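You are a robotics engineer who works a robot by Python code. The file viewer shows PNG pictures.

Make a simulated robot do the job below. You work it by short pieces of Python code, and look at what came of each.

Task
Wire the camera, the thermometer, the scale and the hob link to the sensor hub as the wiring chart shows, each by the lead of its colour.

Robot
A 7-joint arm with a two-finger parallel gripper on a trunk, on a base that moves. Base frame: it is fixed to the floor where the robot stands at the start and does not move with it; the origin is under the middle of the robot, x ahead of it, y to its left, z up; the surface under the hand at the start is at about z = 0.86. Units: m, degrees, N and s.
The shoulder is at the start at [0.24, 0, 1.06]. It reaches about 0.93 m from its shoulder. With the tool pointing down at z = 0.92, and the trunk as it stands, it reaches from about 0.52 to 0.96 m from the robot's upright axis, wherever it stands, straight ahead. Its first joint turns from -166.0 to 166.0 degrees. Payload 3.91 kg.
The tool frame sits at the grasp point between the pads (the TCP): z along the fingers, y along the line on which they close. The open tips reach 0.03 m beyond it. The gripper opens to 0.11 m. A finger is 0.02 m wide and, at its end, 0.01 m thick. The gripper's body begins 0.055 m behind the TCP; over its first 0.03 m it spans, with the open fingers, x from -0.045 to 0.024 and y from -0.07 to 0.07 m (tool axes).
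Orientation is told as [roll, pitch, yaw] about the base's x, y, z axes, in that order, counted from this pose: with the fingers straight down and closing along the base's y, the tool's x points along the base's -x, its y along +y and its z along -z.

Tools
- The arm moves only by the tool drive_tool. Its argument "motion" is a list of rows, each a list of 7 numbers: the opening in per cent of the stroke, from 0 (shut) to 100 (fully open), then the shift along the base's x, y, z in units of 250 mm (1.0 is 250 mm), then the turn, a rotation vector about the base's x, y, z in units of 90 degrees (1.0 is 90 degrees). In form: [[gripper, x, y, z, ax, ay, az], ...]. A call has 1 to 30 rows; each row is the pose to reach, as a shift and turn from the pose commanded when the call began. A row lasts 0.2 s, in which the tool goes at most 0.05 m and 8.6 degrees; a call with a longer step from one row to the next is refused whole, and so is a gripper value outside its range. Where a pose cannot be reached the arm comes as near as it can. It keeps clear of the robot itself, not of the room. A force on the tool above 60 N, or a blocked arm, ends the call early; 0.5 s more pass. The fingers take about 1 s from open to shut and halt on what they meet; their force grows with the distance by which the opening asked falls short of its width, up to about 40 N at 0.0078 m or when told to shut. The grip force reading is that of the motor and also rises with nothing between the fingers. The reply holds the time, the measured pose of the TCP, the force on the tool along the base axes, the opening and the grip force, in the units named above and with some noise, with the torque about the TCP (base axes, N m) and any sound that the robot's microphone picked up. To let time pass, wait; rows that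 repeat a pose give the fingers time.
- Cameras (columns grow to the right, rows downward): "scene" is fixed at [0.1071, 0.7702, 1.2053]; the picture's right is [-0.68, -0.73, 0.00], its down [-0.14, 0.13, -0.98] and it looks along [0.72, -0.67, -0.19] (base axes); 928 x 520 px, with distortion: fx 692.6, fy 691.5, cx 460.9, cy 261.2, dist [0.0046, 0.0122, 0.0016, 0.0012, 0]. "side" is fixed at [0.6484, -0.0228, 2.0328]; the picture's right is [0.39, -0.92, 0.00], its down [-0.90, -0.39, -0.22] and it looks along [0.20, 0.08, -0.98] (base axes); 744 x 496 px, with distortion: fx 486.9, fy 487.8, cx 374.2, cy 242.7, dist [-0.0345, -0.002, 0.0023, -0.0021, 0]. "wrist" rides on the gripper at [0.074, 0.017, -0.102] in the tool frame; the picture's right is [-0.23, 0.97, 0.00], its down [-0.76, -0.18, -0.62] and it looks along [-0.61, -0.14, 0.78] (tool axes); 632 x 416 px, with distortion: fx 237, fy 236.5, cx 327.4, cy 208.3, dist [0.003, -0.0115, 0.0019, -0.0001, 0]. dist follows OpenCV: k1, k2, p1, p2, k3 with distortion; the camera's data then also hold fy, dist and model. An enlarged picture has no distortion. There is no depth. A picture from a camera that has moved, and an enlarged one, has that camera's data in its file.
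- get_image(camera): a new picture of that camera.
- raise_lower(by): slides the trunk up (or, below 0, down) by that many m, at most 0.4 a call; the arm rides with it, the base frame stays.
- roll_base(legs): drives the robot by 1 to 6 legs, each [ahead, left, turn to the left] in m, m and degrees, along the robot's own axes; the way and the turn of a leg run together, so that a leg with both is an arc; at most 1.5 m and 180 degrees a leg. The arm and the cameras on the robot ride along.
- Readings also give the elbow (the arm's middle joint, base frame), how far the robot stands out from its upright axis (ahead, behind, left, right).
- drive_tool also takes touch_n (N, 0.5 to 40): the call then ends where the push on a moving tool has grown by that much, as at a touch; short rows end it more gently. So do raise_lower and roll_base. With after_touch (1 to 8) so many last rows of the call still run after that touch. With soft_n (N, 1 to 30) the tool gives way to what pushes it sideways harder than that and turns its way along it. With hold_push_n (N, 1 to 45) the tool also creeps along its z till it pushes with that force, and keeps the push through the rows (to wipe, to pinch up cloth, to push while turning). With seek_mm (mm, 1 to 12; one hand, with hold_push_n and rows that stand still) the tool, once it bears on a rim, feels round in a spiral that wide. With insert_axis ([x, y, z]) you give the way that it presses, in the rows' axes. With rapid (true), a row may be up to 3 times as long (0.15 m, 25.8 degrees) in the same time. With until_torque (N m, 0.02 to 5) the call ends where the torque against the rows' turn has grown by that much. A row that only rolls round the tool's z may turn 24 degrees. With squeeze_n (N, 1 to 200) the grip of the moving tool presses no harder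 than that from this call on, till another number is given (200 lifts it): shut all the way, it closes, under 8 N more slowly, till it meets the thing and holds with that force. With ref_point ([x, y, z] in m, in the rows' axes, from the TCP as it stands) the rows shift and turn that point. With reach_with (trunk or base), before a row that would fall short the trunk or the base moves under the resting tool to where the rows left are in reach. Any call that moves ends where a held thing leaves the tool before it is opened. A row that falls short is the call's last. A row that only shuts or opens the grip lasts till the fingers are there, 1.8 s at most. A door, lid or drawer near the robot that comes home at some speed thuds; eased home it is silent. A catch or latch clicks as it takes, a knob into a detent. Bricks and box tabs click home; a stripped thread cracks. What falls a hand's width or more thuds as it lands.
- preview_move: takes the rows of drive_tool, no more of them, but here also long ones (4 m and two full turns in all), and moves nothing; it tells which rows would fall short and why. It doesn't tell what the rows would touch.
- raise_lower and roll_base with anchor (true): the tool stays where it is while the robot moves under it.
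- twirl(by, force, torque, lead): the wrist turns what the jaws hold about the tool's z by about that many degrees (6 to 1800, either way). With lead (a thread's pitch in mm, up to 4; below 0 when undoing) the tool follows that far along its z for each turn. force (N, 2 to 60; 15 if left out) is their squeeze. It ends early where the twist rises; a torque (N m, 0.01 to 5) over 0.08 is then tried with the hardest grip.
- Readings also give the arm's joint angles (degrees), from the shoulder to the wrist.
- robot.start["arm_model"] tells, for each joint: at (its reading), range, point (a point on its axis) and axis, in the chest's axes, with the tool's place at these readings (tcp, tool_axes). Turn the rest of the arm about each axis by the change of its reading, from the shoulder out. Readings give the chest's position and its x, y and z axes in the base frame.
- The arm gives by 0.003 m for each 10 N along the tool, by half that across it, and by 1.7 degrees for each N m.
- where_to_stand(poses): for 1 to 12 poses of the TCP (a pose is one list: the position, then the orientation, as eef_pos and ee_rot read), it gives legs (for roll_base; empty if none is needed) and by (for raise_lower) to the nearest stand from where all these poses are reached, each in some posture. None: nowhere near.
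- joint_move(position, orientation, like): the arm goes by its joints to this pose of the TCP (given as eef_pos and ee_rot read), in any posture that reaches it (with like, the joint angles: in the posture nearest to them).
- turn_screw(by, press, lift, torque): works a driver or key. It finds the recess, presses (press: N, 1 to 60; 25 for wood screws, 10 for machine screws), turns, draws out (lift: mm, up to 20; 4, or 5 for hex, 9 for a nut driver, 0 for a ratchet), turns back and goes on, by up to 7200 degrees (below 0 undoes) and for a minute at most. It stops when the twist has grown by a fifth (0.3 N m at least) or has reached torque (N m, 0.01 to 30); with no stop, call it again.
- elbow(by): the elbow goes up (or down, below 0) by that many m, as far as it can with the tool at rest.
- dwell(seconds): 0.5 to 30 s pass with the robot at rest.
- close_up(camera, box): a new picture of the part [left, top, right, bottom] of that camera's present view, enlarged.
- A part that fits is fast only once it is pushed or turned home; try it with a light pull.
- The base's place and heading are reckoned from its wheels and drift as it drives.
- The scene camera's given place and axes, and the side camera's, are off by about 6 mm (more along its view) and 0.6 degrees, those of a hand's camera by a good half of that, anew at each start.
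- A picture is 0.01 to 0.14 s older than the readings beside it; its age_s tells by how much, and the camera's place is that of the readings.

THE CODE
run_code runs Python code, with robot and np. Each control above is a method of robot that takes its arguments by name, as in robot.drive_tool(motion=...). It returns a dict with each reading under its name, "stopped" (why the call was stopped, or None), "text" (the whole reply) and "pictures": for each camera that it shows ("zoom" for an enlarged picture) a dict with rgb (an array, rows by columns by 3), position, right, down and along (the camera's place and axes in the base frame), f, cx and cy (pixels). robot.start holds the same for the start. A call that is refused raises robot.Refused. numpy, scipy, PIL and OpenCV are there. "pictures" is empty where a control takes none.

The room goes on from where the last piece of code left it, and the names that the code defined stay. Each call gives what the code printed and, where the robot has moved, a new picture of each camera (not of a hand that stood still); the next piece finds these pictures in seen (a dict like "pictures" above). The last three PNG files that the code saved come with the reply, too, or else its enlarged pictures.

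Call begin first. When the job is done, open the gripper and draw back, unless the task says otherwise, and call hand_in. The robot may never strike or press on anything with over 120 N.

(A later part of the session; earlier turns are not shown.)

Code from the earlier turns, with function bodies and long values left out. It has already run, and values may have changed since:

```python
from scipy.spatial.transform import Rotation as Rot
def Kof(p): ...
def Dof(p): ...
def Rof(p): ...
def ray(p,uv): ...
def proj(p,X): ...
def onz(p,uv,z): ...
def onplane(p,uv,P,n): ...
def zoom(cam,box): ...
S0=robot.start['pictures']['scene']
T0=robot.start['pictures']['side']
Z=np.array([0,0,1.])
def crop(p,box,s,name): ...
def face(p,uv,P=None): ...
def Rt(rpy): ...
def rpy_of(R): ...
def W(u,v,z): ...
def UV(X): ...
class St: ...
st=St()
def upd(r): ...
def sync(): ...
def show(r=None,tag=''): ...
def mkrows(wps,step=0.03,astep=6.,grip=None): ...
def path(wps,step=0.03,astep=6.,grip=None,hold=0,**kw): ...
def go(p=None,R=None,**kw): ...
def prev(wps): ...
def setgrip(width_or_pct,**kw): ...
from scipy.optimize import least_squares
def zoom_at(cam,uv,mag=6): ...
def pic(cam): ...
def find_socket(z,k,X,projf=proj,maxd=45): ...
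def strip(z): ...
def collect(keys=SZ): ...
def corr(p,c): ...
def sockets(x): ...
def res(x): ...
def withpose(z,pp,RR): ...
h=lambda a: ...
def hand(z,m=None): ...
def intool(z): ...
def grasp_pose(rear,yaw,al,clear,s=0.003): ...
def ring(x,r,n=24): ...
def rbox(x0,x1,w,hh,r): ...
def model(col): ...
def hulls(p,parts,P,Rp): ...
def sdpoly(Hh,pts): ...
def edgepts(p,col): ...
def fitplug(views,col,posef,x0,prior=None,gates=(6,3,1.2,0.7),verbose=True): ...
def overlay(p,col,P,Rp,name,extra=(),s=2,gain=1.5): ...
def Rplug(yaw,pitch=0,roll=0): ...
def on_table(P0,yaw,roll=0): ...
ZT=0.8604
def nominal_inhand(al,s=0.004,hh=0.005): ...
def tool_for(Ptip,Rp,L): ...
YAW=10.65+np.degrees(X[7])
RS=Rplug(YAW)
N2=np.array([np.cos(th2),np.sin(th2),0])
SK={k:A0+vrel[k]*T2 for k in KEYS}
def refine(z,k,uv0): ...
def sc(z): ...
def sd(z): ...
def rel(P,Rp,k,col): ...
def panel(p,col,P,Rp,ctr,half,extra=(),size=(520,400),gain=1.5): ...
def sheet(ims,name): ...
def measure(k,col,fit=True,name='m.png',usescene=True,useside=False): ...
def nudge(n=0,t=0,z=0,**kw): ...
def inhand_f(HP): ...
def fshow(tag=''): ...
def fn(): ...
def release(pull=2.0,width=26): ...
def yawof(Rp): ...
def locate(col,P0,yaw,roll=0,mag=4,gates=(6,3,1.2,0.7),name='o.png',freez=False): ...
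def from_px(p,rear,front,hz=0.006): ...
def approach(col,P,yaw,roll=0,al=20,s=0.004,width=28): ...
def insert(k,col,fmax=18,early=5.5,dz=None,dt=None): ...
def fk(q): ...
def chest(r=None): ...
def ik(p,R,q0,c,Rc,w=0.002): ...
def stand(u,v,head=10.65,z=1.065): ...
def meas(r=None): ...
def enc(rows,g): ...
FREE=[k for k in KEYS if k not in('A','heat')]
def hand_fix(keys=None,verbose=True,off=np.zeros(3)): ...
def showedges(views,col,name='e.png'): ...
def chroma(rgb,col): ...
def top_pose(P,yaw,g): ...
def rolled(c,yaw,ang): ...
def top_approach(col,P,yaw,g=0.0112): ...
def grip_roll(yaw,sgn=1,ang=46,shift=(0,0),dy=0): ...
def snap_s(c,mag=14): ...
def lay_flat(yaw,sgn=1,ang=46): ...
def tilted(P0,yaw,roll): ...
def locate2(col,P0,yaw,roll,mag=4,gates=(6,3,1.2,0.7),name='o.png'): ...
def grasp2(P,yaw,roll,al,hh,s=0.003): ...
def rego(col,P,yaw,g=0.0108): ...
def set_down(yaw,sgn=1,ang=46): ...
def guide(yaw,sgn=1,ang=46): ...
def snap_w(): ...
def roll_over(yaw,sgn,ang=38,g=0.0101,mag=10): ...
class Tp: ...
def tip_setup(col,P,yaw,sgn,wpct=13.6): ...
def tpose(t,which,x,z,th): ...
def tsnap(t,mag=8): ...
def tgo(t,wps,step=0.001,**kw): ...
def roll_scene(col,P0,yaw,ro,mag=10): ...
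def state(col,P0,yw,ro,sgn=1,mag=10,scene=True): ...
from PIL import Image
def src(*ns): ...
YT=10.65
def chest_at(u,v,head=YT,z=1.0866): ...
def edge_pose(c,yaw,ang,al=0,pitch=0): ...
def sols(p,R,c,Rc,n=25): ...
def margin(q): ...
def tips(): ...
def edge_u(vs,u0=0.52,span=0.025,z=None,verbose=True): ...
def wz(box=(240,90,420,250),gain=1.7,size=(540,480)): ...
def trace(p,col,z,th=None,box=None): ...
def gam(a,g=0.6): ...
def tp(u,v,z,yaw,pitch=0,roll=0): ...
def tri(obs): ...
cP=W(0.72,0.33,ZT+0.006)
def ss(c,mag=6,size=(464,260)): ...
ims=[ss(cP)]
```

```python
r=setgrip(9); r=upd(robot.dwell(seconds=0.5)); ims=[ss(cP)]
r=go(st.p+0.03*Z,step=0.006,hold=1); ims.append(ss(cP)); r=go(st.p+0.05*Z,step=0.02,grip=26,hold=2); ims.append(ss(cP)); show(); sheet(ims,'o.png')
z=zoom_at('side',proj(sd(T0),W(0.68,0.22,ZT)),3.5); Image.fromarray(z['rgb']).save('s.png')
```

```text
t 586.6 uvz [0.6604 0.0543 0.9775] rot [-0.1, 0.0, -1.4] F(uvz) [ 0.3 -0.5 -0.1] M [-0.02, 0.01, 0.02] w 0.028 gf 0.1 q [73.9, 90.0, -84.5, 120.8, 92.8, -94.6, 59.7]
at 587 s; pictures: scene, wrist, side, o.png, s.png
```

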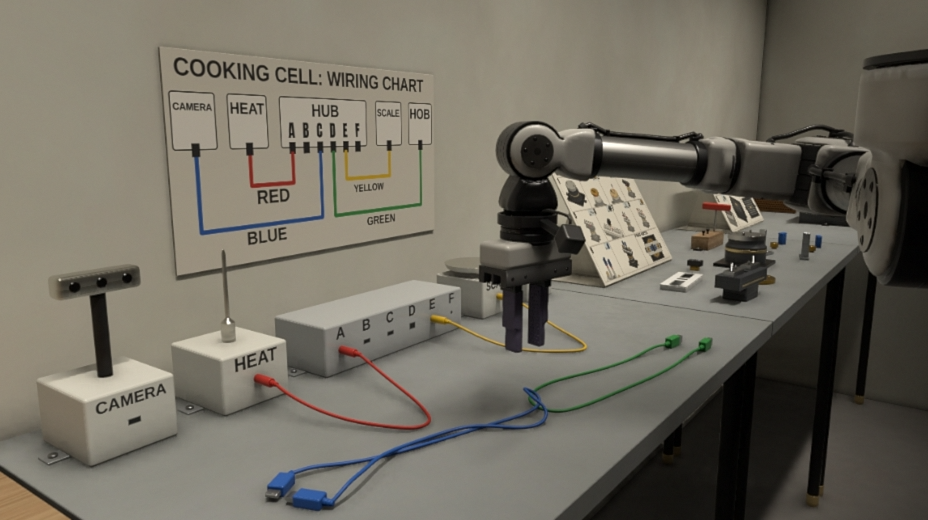

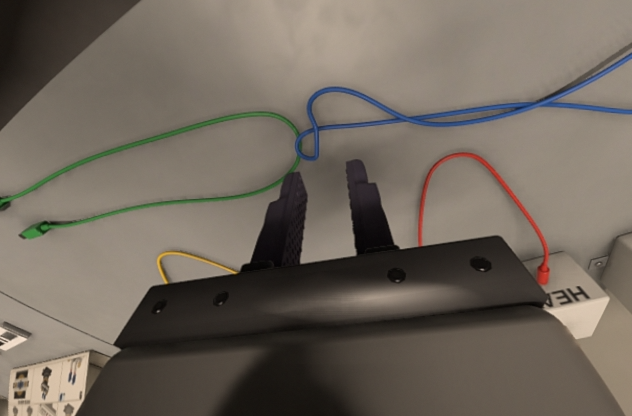

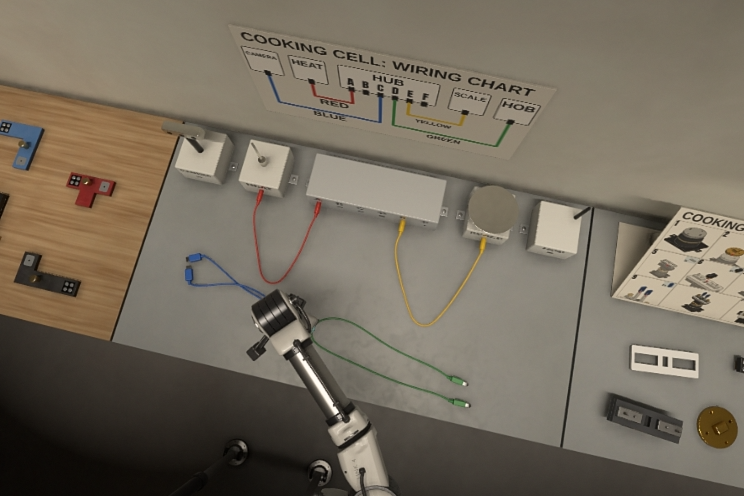

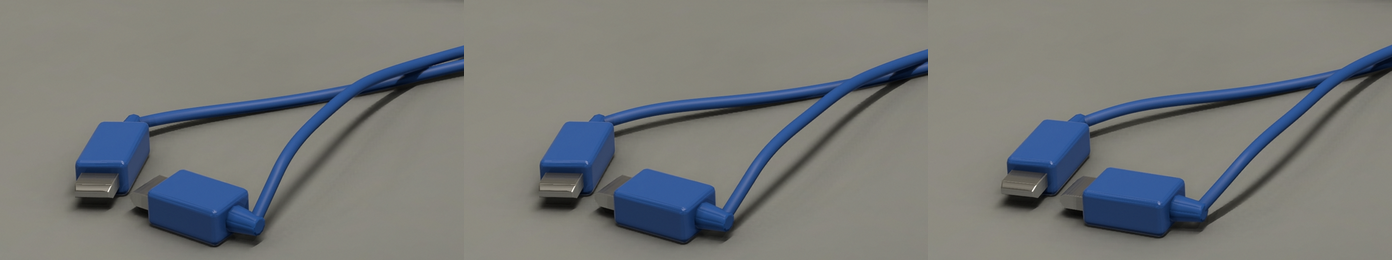

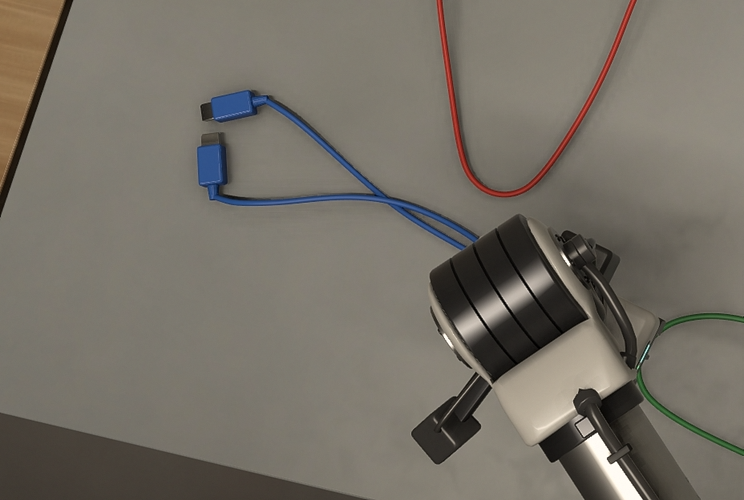

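```python
r=go(st.p+0.03*Z,step=0.02)
r=upd(robot.roll_base(legs=[[0.10,-0.06,0]])); r=upd(robot.raise_lower(by=-0.04)); sync(); show(); print(r['robot x, y, heading'],r['trunk travel left (down, up)'])
print(FREE)
r=path([tp(0.84,-0.02,0.93,YAW,-20)],step=0.02,hold=3); show()
HP=hand_fix(); m=meas(); print(UV(HP[0]-m[0])*1000, Rot.from_matrix(HP[1]@m[1].T).as_rotvec(degrees=True))
```

```text
t 590.2 uvz [ 0.7623 -0.0017  0.9677] rot [-0.1, 0.0, -1.3] F(uvz) [ 1.  -0.3  0.4] M [-0.02, -0.01, 0.01] w 0.028 gf 0.0 q [73.4, 92.7, -81.1, 119.9, 96.7, -96.3, 59.7]  
[0.0924, 0.103, 11.4] [-0.62, 0.062]
['cam', 'B', 'C', 'D', 'F', 'hob']
 t 591.6 uvz [ 0.826  -0.0176  0.9577] rot [0.0, -20.3, 10.8] F(uvz) [-0.2 -0.1 -0.2] M [0.02, 0.04, 0.01] w 0.028 gf 0.0 q [76.1, 88.2, -82.4, 121.1, 77.9, -83.1, 45.7]  
hand fix [] d uvz mm [0. 0. 0.] deg [0. 0. 0.] res []
[0. 0. 0.] [0. 0. 0.]
at 592 s; pictures: scene, wrist, side, 901_zoom.png, 902_zoom.png, 903_zoom.png
```

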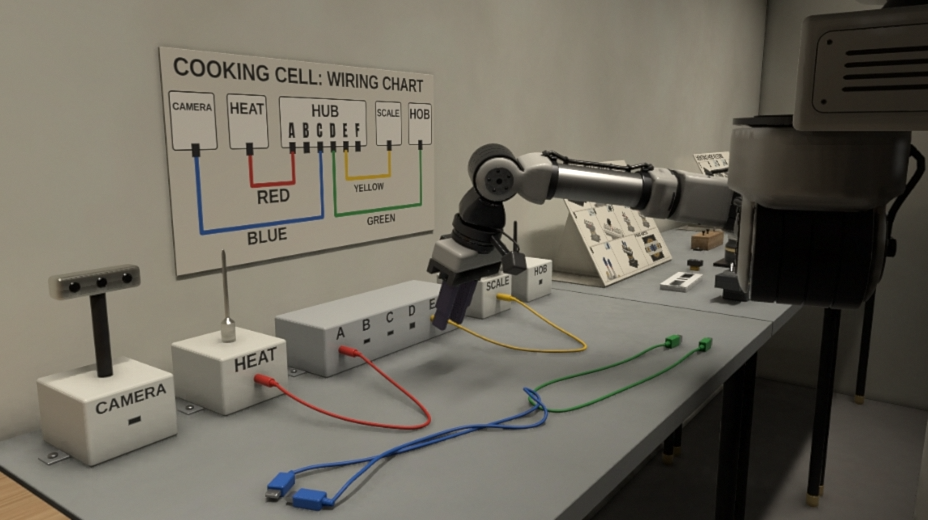

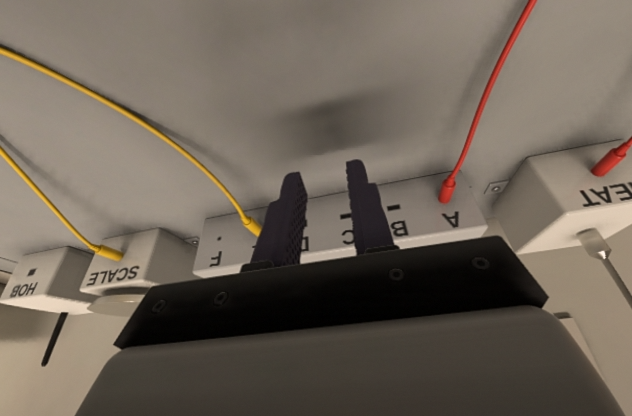

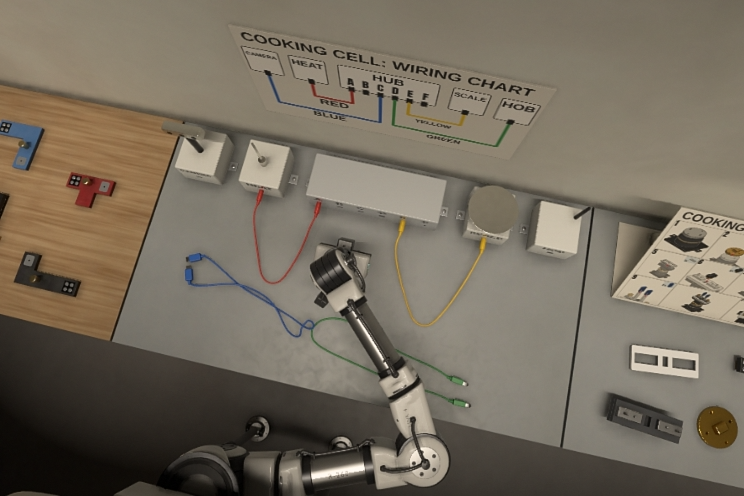

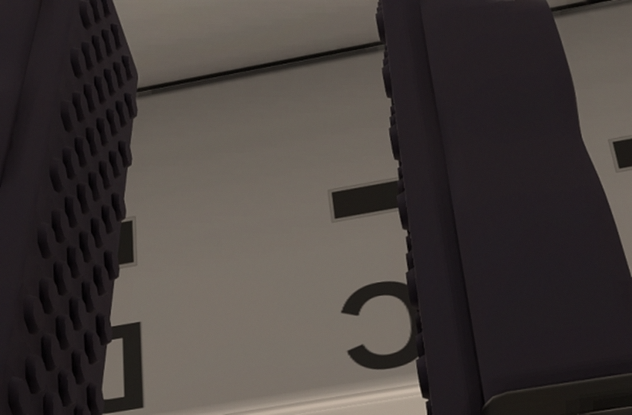

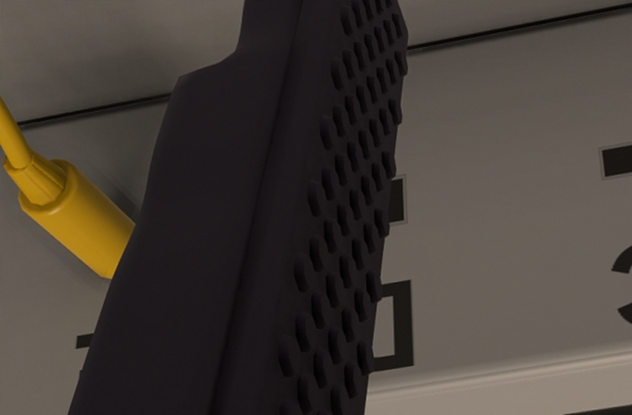

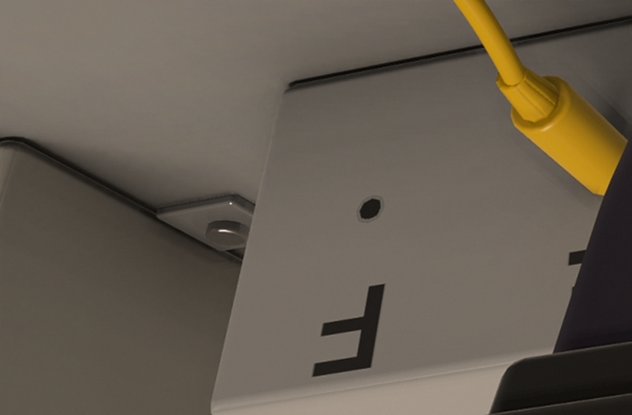

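```python
def apply_fix(HP,yaw=True):
    m=meas(); dR=HP[1]@m[1].T; rz=Rot.from_matrix(dR).as_rotvec()[2] if yaw else 0
    Rz=Rot.from_rotvec([0,0,rz]).as_matrix(); tgt=HP[0].copy(); tgt[2]=m[0][2]
    f=lambda X:tgt+Rz@(X-m[0])
    st.Ct=f(st.Ct); st.CR=Rz@st.CR; st.p=f(st.p); st.R=Rz@st.R
    print('fix: shift uv mm',np.round(UV(tgt-m[0])*1000,1),'yaw',round(np.degrees(rz),2),'dz',round((HP[0][2]-m[0][2])*1000,2))
zw=pic('wrist'); m=meas()
obs={'B':(393,207),'F':(218,240),'hob':(32,272)}
def f_(x):
    HP=(m[0]+[x[0]/1000,x[1]/1000,0],Rot.from_rotvec([0,0,np.radians(x[2])]).as_matrix()@m[1]); return np.concatenate([proj(hand(zw,HP),SK[k])-np.array(v) for k,v in obs.items()])
s_=least_squares(f_,np.zeros(3)); print(s_.x,s_.fun); x=s_.x
apply_fix((m[0]+[x[0]/1000,x[1]/1000,0],Rot.from_rotvec([0,0,np.radians(x[2])]).as_matrix()@m[1]))
r=path([tp(0.90,-0.05,0.93,YAW,-20)],step=0.015,grip=4,hold=3); show()
HP=hand_fix(); apply_fix(HP); HP=hand_fix(); apply_fix(HP); HP=hand_fix()
Image.fromarray(pic('wrist')['rgb']).save('o.png')
```

```text
[ 2.4622 -5.2821 -1.2734] [ 0.0536  0.3144  0.0896 -0.9053 -0.1865  1.2074]
fix: shift uv mm [ 1.4 -5.6  0. ] yaw -1.27 dz 0.0
 t 593.8 uvz [ 0.8864 -0.0427  0.957 ] rot [0.2, -20.0, 12.0] F(uvz) [ 0.3 -0.6  0.3] M [0.01, -0.02, 0.0] w 0.0039 gf 0.2 q [70.7, 89.0, -82.3, 107.7, 79.8, -81.4, 36.6]  
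hand fix ['B', 'C', 'F'] d uvz mm [-2.56 -0.75  1.4 ] deg [-0.08 -0.01  0.35] res [ 0.5 -0.2 -0.7  0.1  0.2  0.1]
fix: shift uv mm [-2.6 -0.7  0. ] yaw 0.35 dz 1.4
hand fix ['B', 'C', 'F'] d uvz mm [-0.17 -0.29  1.52] deg [ 0.01 -0.01  0.12] res [ 0.3 -0.  -0.4  0.   0.1  0. ]
fix: shift uv mm [-0.2 -0.3  0. ] yaw 0.12 dz 1.52
hand fix ['B', 'C', 'F'] d uvz mm [-0.07 -0.12  1.57] deg [ 0.04 -0.    0.05] res [ 0.2 -0.  -0.3  0.   0.1 -0. ]
at 594 s; pictures: scene, wrist, side, o.png
```

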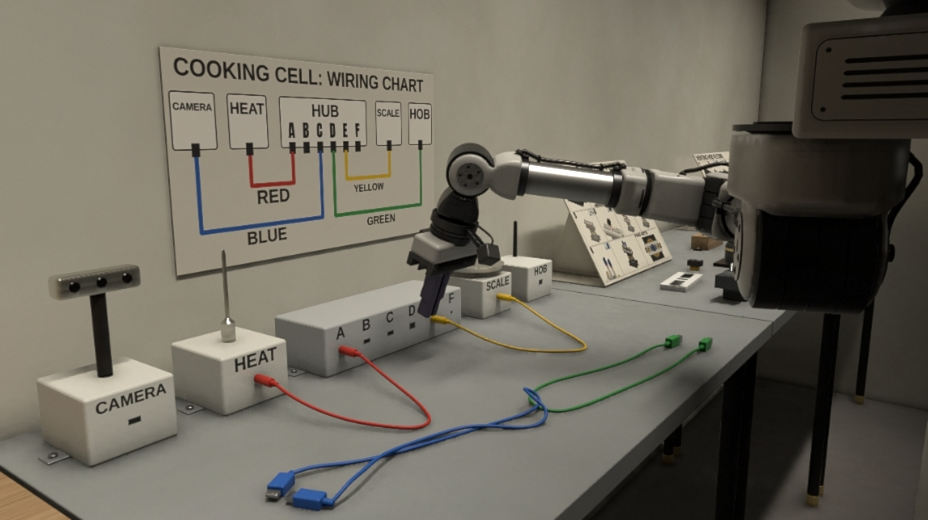

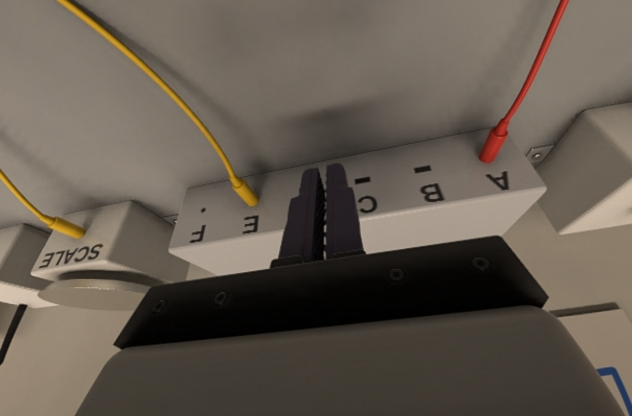

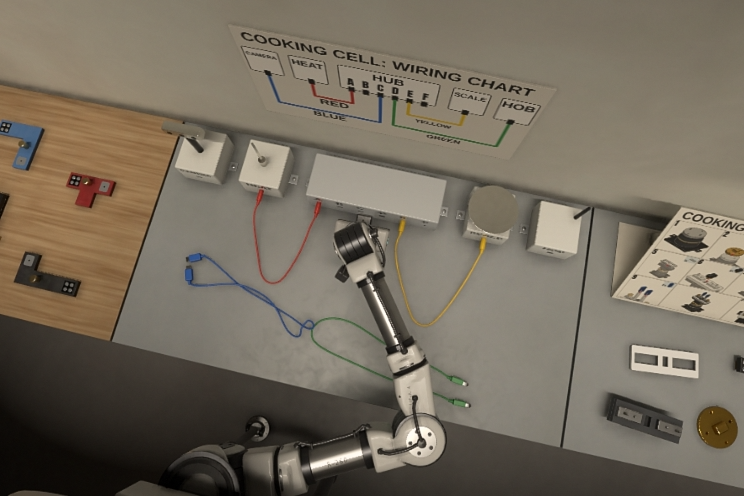

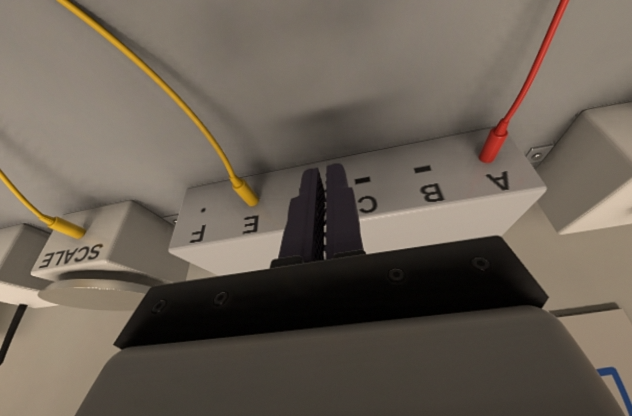

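```python
zs2=sd(zoom_at('side',proj(sd(T0),W(0.68,0.22,ZT)),3.5))
P,yaw=from_px(zs2,(255,101),(215,107)); print(UV(P),yaw)
r=path([tp(0.84,0.0,0.97,YAW,-20),tp(0.76,0.2,0.97,70,-20),tp(0.735,0.32,0.93,yaw,-20)],step=0.03,astep=8,grip=24,hold=1); show()
P,yaw=locate('blue',P,yaw,0,mag=4,gates=(8,5,3,1.2,0.7)); print(UV(P),yaw)
```

```text
[0.7629 0.3303 0.8664] 122.08806767341682
 t 598.0 uvz [0.7333 0.3181 0.957 ] rot [0.3, -20.0, 123.0] F(uvz) [0.5 0.3 0.1] M [-0.02, 0.03, -0.01] w 0.026 gf 0.0 q [36.2, 83.1, -80.1, 116.8, 98.9, -84.9, -31.2]  
fit [0.43 1.94 3.81] n [376] rms mm 0.15
[0.7637 0.3321 0.8664] 125.89950425950943
at 598 s; pictures: scene, wrist, side, o.png
```

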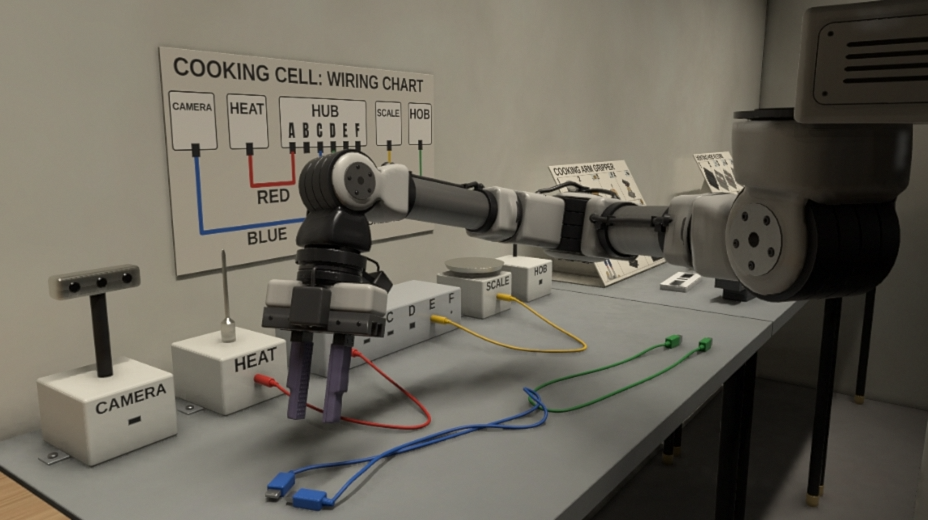

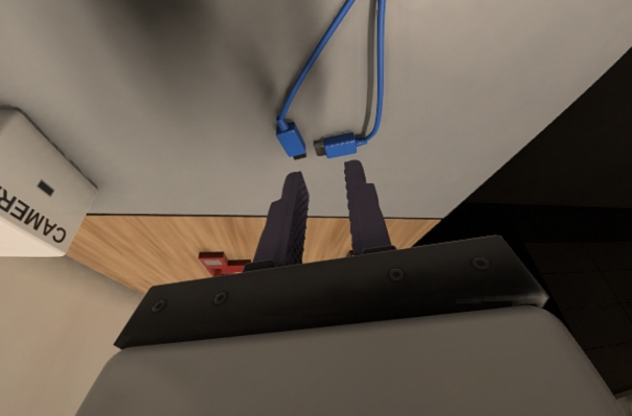

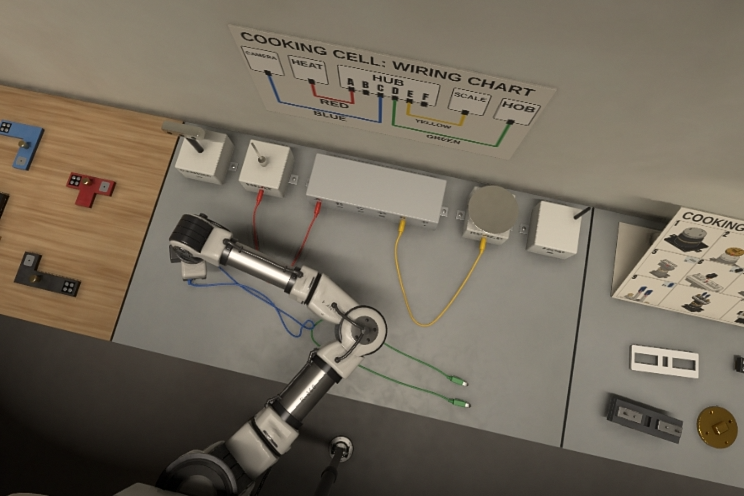

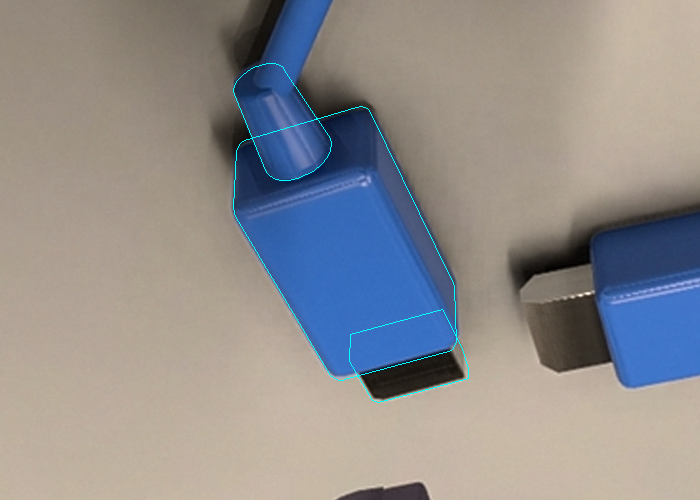

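```python
P,yaw=approach('blue',P,yaw,roll=0,al=20,s=0.003,width=22)
i0=wz()
r=setgrip(0,squeeze_n=200); r=upd(robot.dwell(seconds=0.5)); show(); sheet([i0,wz()],'s.png')
```

```text
t 599.0 uvz [0.7554 0.3409 0.9114] rot [0.2, -20.2, 126.6] F(uvz) [0.2 1.1 0.3] M [-0.01, 0.0, 0.01] w 0.0242 gf 0.2 q [31.8, 79.7, -83.9, 109.9, 94.8, -83.3, -37.9]  
fit [-0.85 -2.95 -0.35] n [430] rms mm 0.24
!! stopped: stopped in row 9: the force on the tool changed by as much as was asked; the commanded pose now lies on the row's line, as far along as the tool got
touch uvz [754.5 339.9 891.5] F(n,t,z) [0.3 0.1 0.7] M [-0.03, -0.02, -0.02] w 0.0242 STOP {}
corner z 0.8598923988558476
 uvz [754.1 340.2 892.8] F(n,t,z) [ 0.  -0.2  0. ] M [0.01, 0.0, -0.01] w 0.0242  {}
fit [-0.36  2.04  0.47] n [278] rms mm 0.17
corner-rear mm [ 2.7  0.6 -5.2] yaw diff -0.5
 t 604.2 uvz [0.7541 0.3402 0.8928] rot [0.2, -20.2, 126.5] F(uvz) [ 0.7 -0.   0.4] M [0.01, 0.03, 0.0] w 0.0156 gf 39.5 q [32.5, 78.6, -86.2, 110.3, 93.2, -81.6, -38.3]
at 604 s; pictures: scene, wrist, side, o.png, s.png
```

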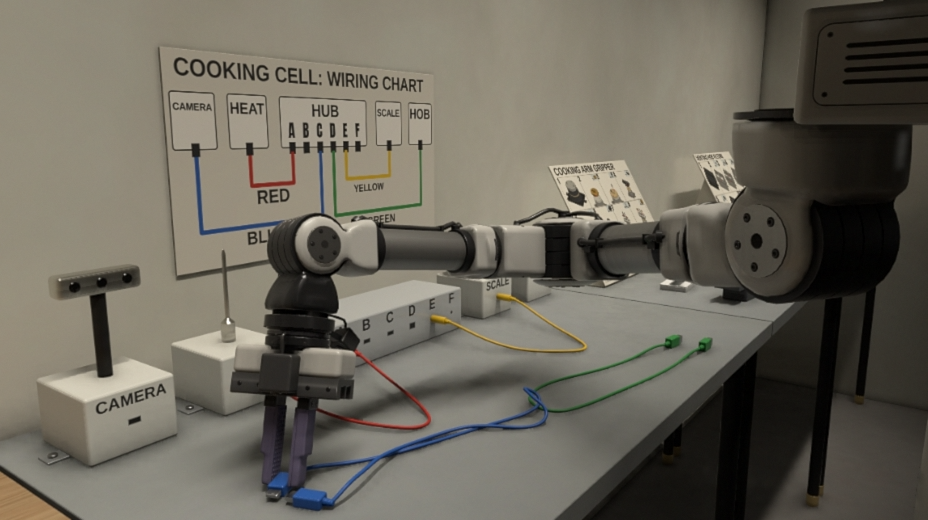

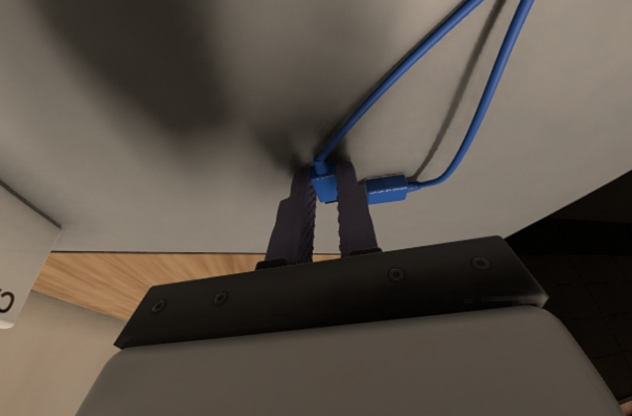

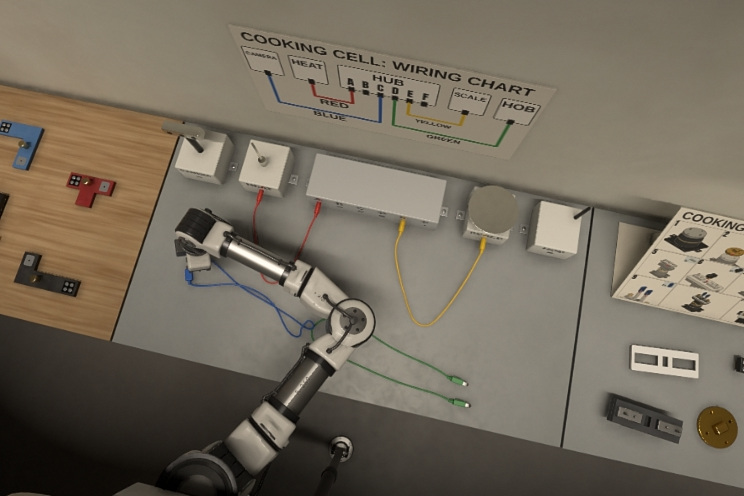

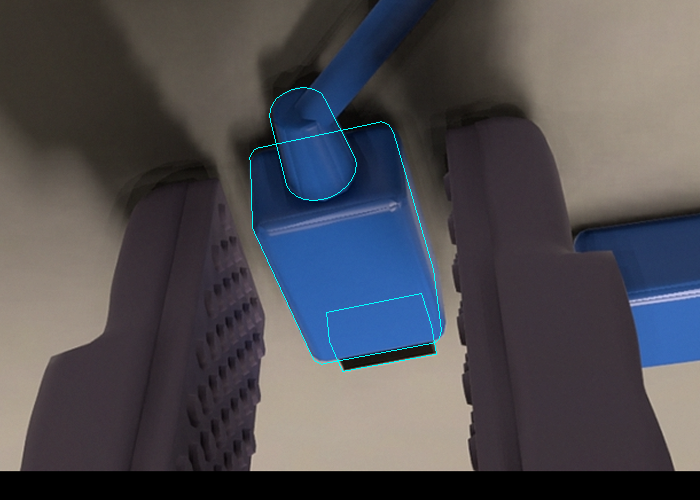

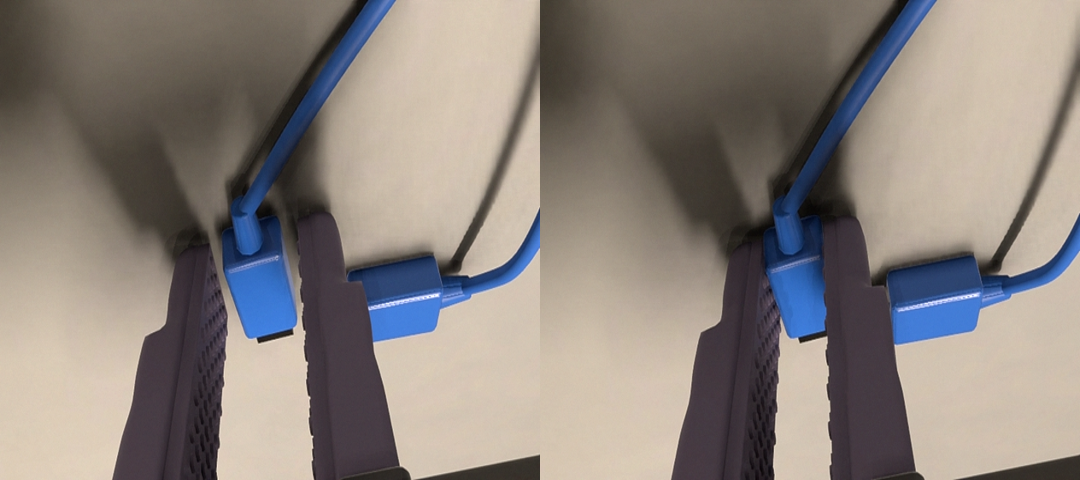

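```python
st.Ph,st.Rh=nominal_inhand(20,0.003,0.005)
r=go(st.p+0.008*Z,step=0.003)
r=path([tp(0.80,0.335,0.875,100,-20),tp(0.84,0.29,0.885,70,-20),tp(0.84,0.25,0.97,55,-20),tp(0.83,0.15,1.05,35,-20)],step=0.01,astep=5,hold=2); show()
```

```text
t 613.1 uvz [0.8162 0.1536 1.0781] rot [0.0, -19.9, 35.7] F(uvz) [ 0.4 -0.6  0.1] M [0.03, -0.01, 0.03] w 0.0158 gf 39.8 q [54.2, 93.7, -67.2, 118.5, 91.2, -93.1, 40.6]
at 613 s; pictures: scene, wrist, side
```

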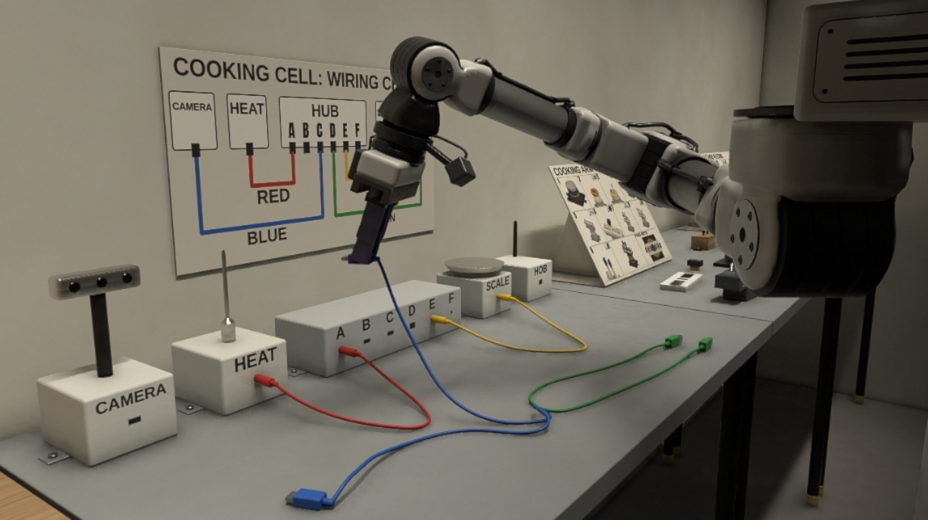

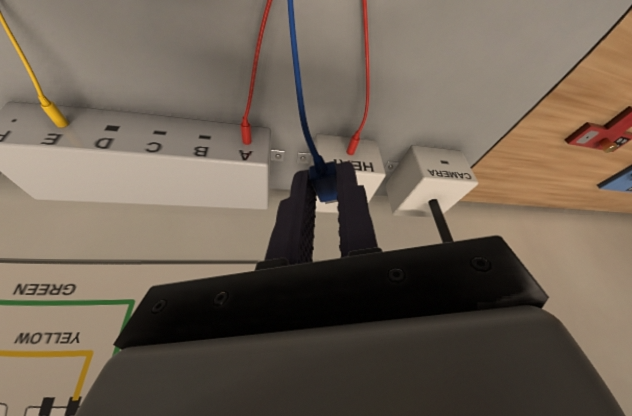

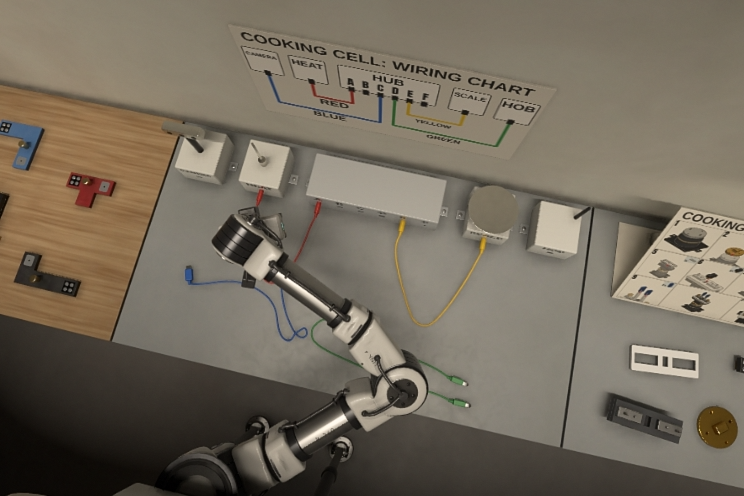

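```python
k='C'; col='blue'
p,R=tool_for(SK[k]-0.018*N2,RS,model(col)[3])
r=path([tp(0.86,0.02,1.0,15,-20),(p+0.03*Z-0.01*N2,R),(p,R)],step=0.012,astep=5,hold=3); show()
d,e=measure(k,col)
```

```text
t 618.4 uvz [ 0.8943 -0.0162  0.9228] rot [0.1, -19.9, 11.5] F(uvz) [ 0.3 -0.3 -0.1] M [-0.01, 0.0, -0.03] w 0.0158 gf 39.3 q [67.1, 82.0, -83.4, 107.8, 71.7, -83.3, 39.6]  
hand fix ['B', 'F'] d uvz mm [ 0.42 -1.17  2.  ] deg [ 0.03  0.   -0.03] res [-0.  0. -0. -0.]
fit [-1.38 -0.    0.61  3.32  0.  ] n [237, 117] rms mm 0.18
tip-socket (n,t,z) mm [-16.39   0.15  -1.05] roll,pitch,yaw [0.1 3.4 0. ]
at 618 s; pictures: scene, wrist, side, m.png
```

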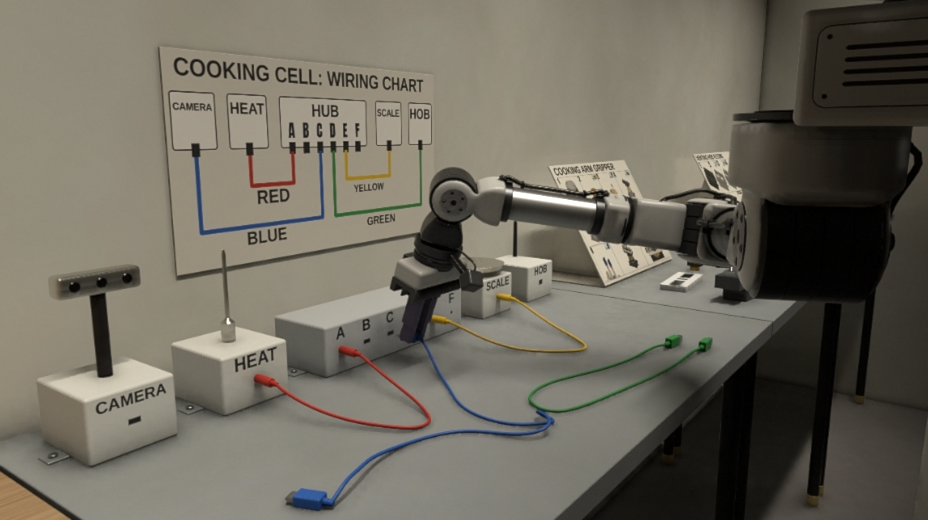

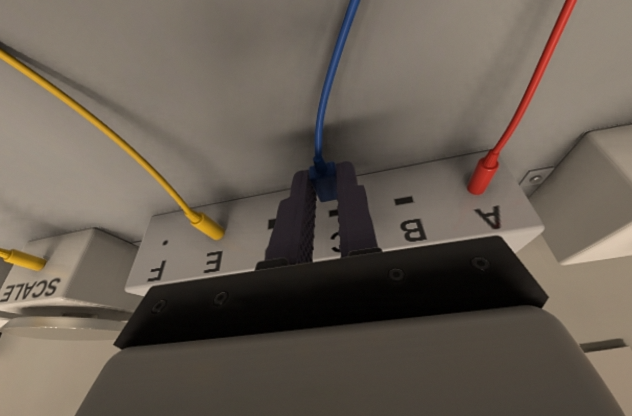

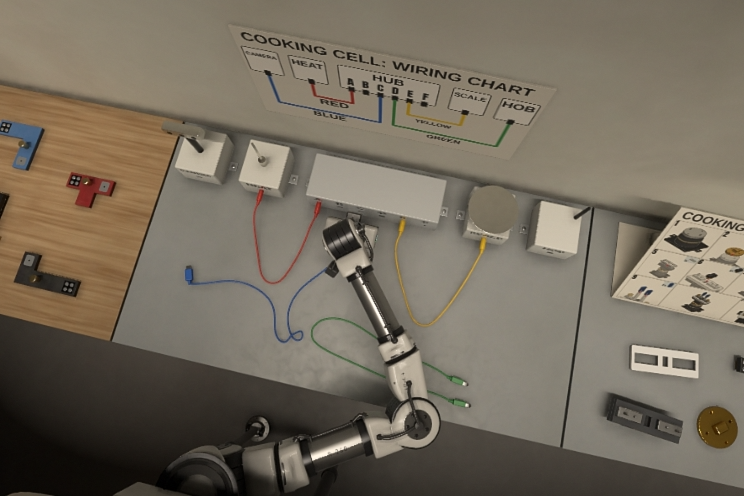

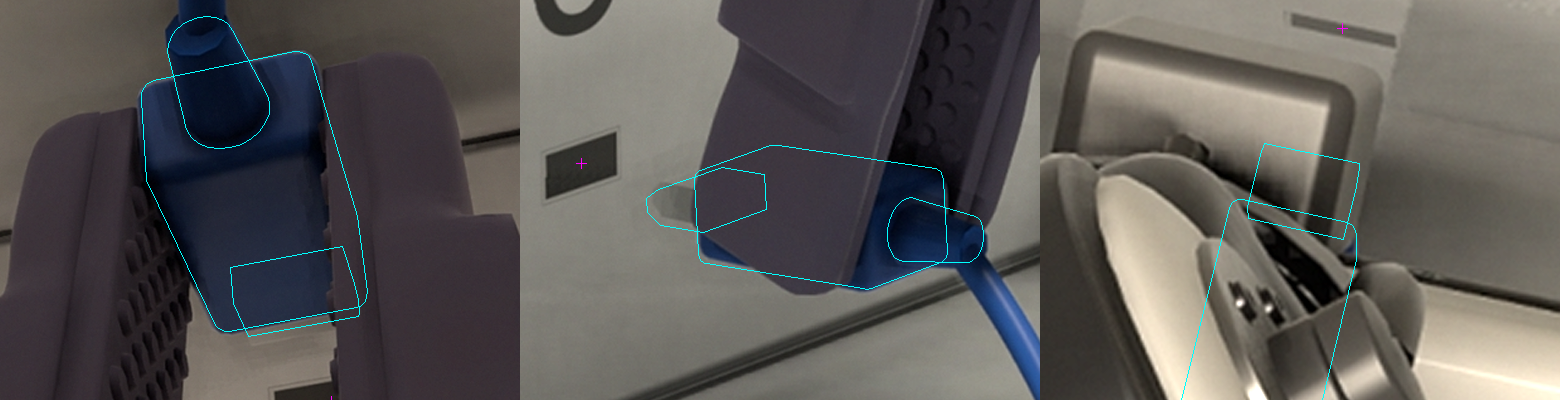

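```python
def adopt(k,col,dist=-4,frac=1.0):
    "take the fitted in-hand pose and move the tip to dist mm in front of the socket"
    st.Ph,st.Rh=st.fit
    p,R=tool_for(SK[k]+dist/1000*N2,RS,model(col)[3])
    dR=R@st.HP[1].T
    return go(st.p+(p-st.HP[0]),dR@st.R,step=0.004,astep=2,hold=3)
r=adopt(k,col); fshow(); d,e=measure(k,col)
```

```text
uvz [904.4 -18.2 921.9] F(n,t,z) [-0.4  0.  -0. ] M [0.03, 0.0, 0.03] w 0.0158  {}
hand fix ['B', 'F'] d uvz mm [1.18 0.25 0.92] deg [-0.02 -0.01  0.03] res [-0. -0.  0.  0.]
fit [ 0.17 -0.   -0.31  0.1   0.  ] n [234, 93] rms mm 0.21
tip-socket (n,t,z) mm [-4.19 -0.91 -0.68] roll,pitch,yaw [-0.3  0.1 -0.2]
at 620 s; pictures: scene, wrist, side, m.png
```

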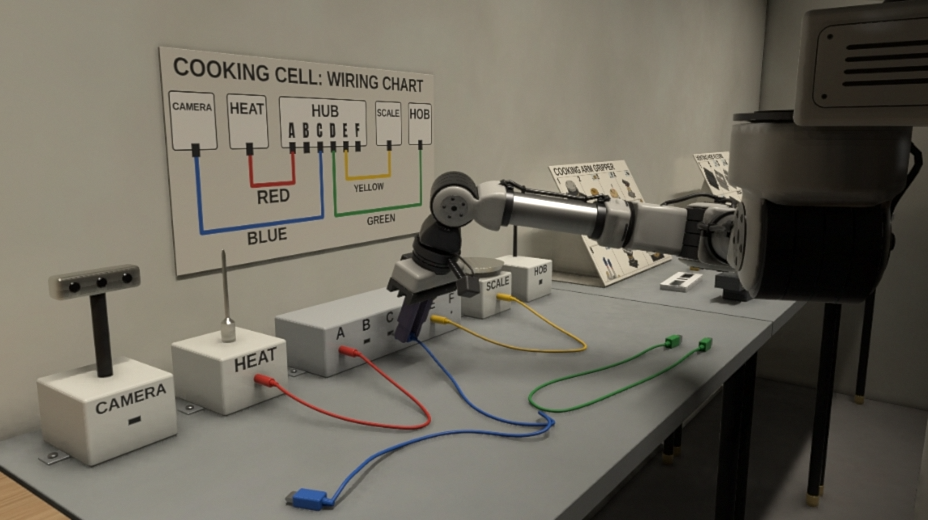

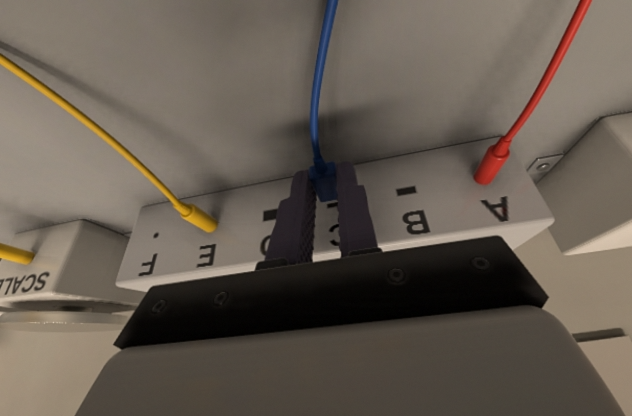

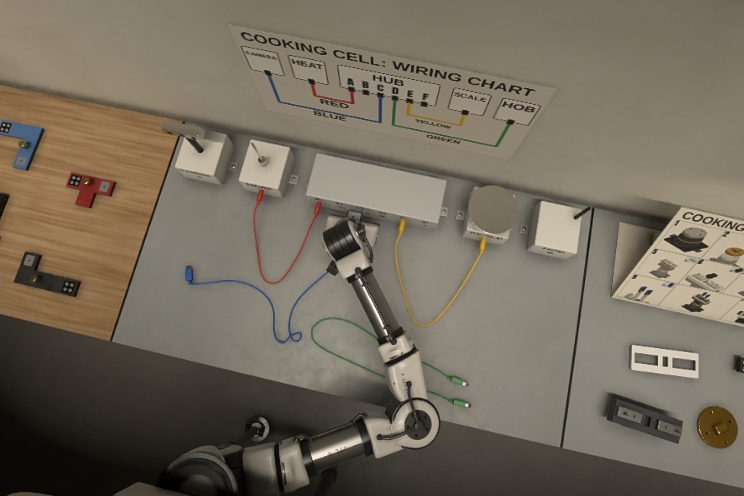

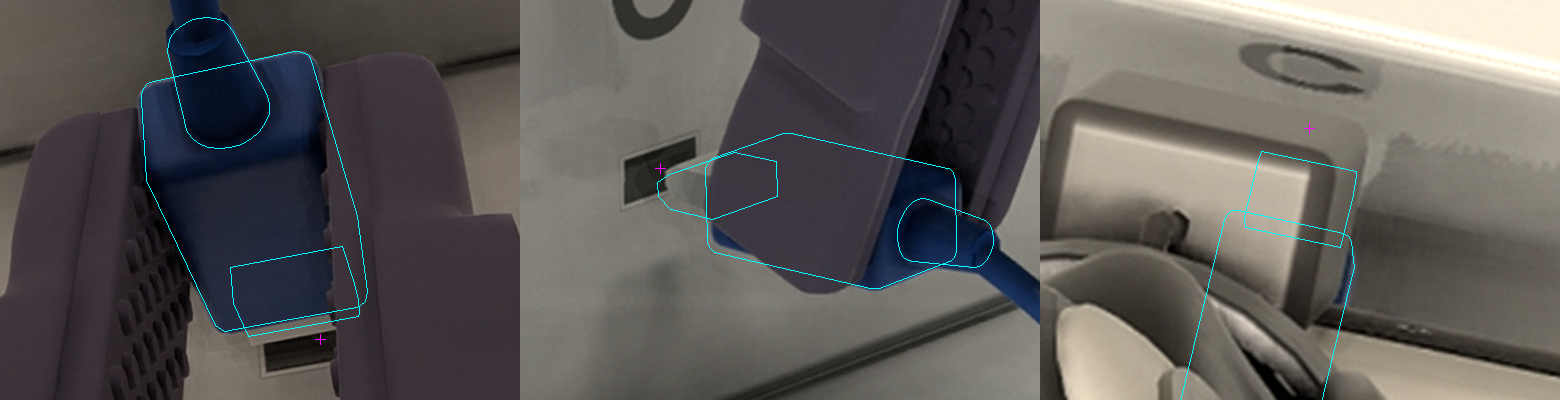

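```python
old=Image.open('s.png').crop((540,0,1080,480)); new=wz(gain=2.6)
sheet([old.crop((180,170,340,380)).resize((480,630),Image.LANCZOS),new.crop((180,170,340,380)).resize((480,630),Image.LANCZOS)],'o.png')
fitted=(st.Ph.copy(),st.Rh.copy())
st.Ph,st.Rh=nominal_inhand(20.2,0.0027,0.0052)
d,e=measure(k,col,fit=False)
```

```text
hand fix ['B', 'F'] d uvz mm [1.18 0.25 0.92] deg [-0.03 -0.01  0.03] res [-0. -0.  0.  0.]
tip-socket (n,t,z) mm [-5.17 -0.89  1.41] roll,pitch,yaw [-0.3 -3.1 -0.2]
at 620 s; pictures: o.png, m.png
```

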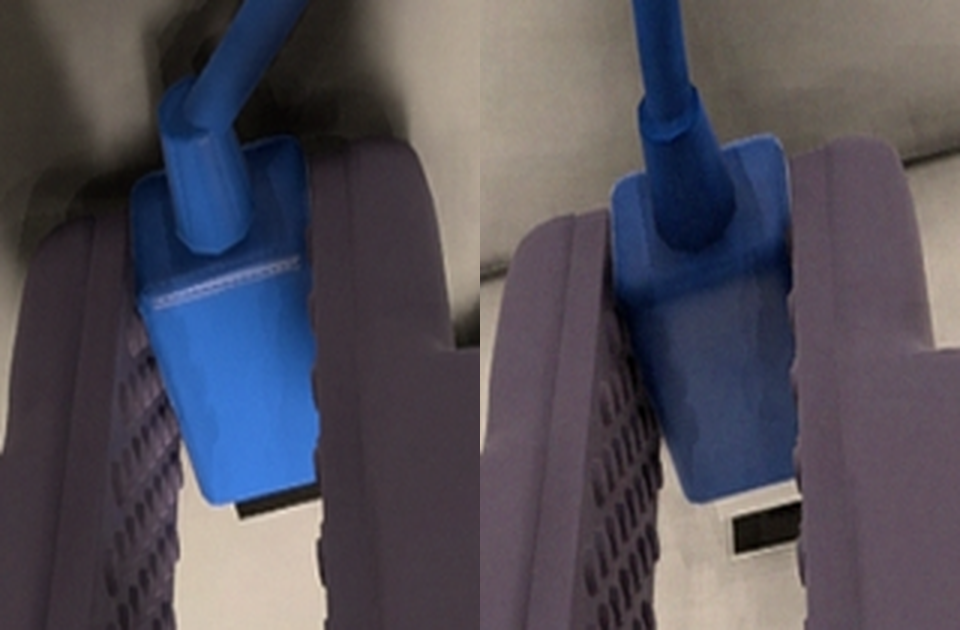

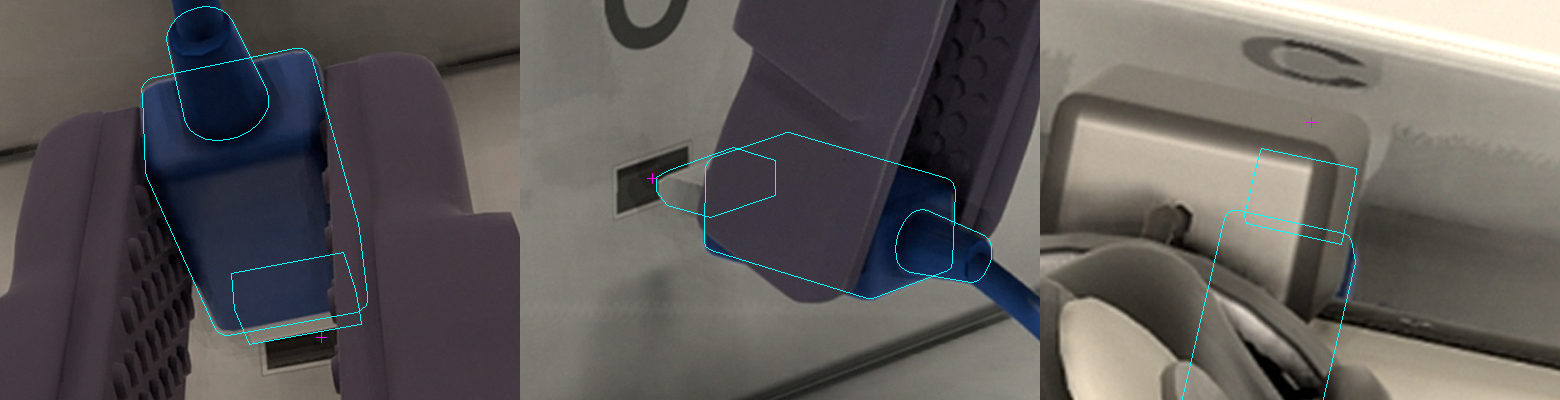

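```python
st.fit=(st.Ph.copy(),st.Rh.copy())
r=adopt(k,col); fshow(); d,e=measure(k,col,fit=False)
```

```text
uvz [907.4 -17.  924.1] F(n,t,z) [-0.2  0.1 -0.1] M [0.01, 0.02, -0.01] w 0.0158  {}
hand fix ['B', 'F'] d uvz mm [0.63 0.08 0.33] deg [ 0.07  0.01 -0.03] res [-0.   0.   0.  -0.1]
tip-socket (n,t,z) mm [-4.07  0.2   1.14] roll,pitch,yaw [-0.1 -0.1 -0.1]
at 621 s; pictures: scene, wrist, side, m.png
```

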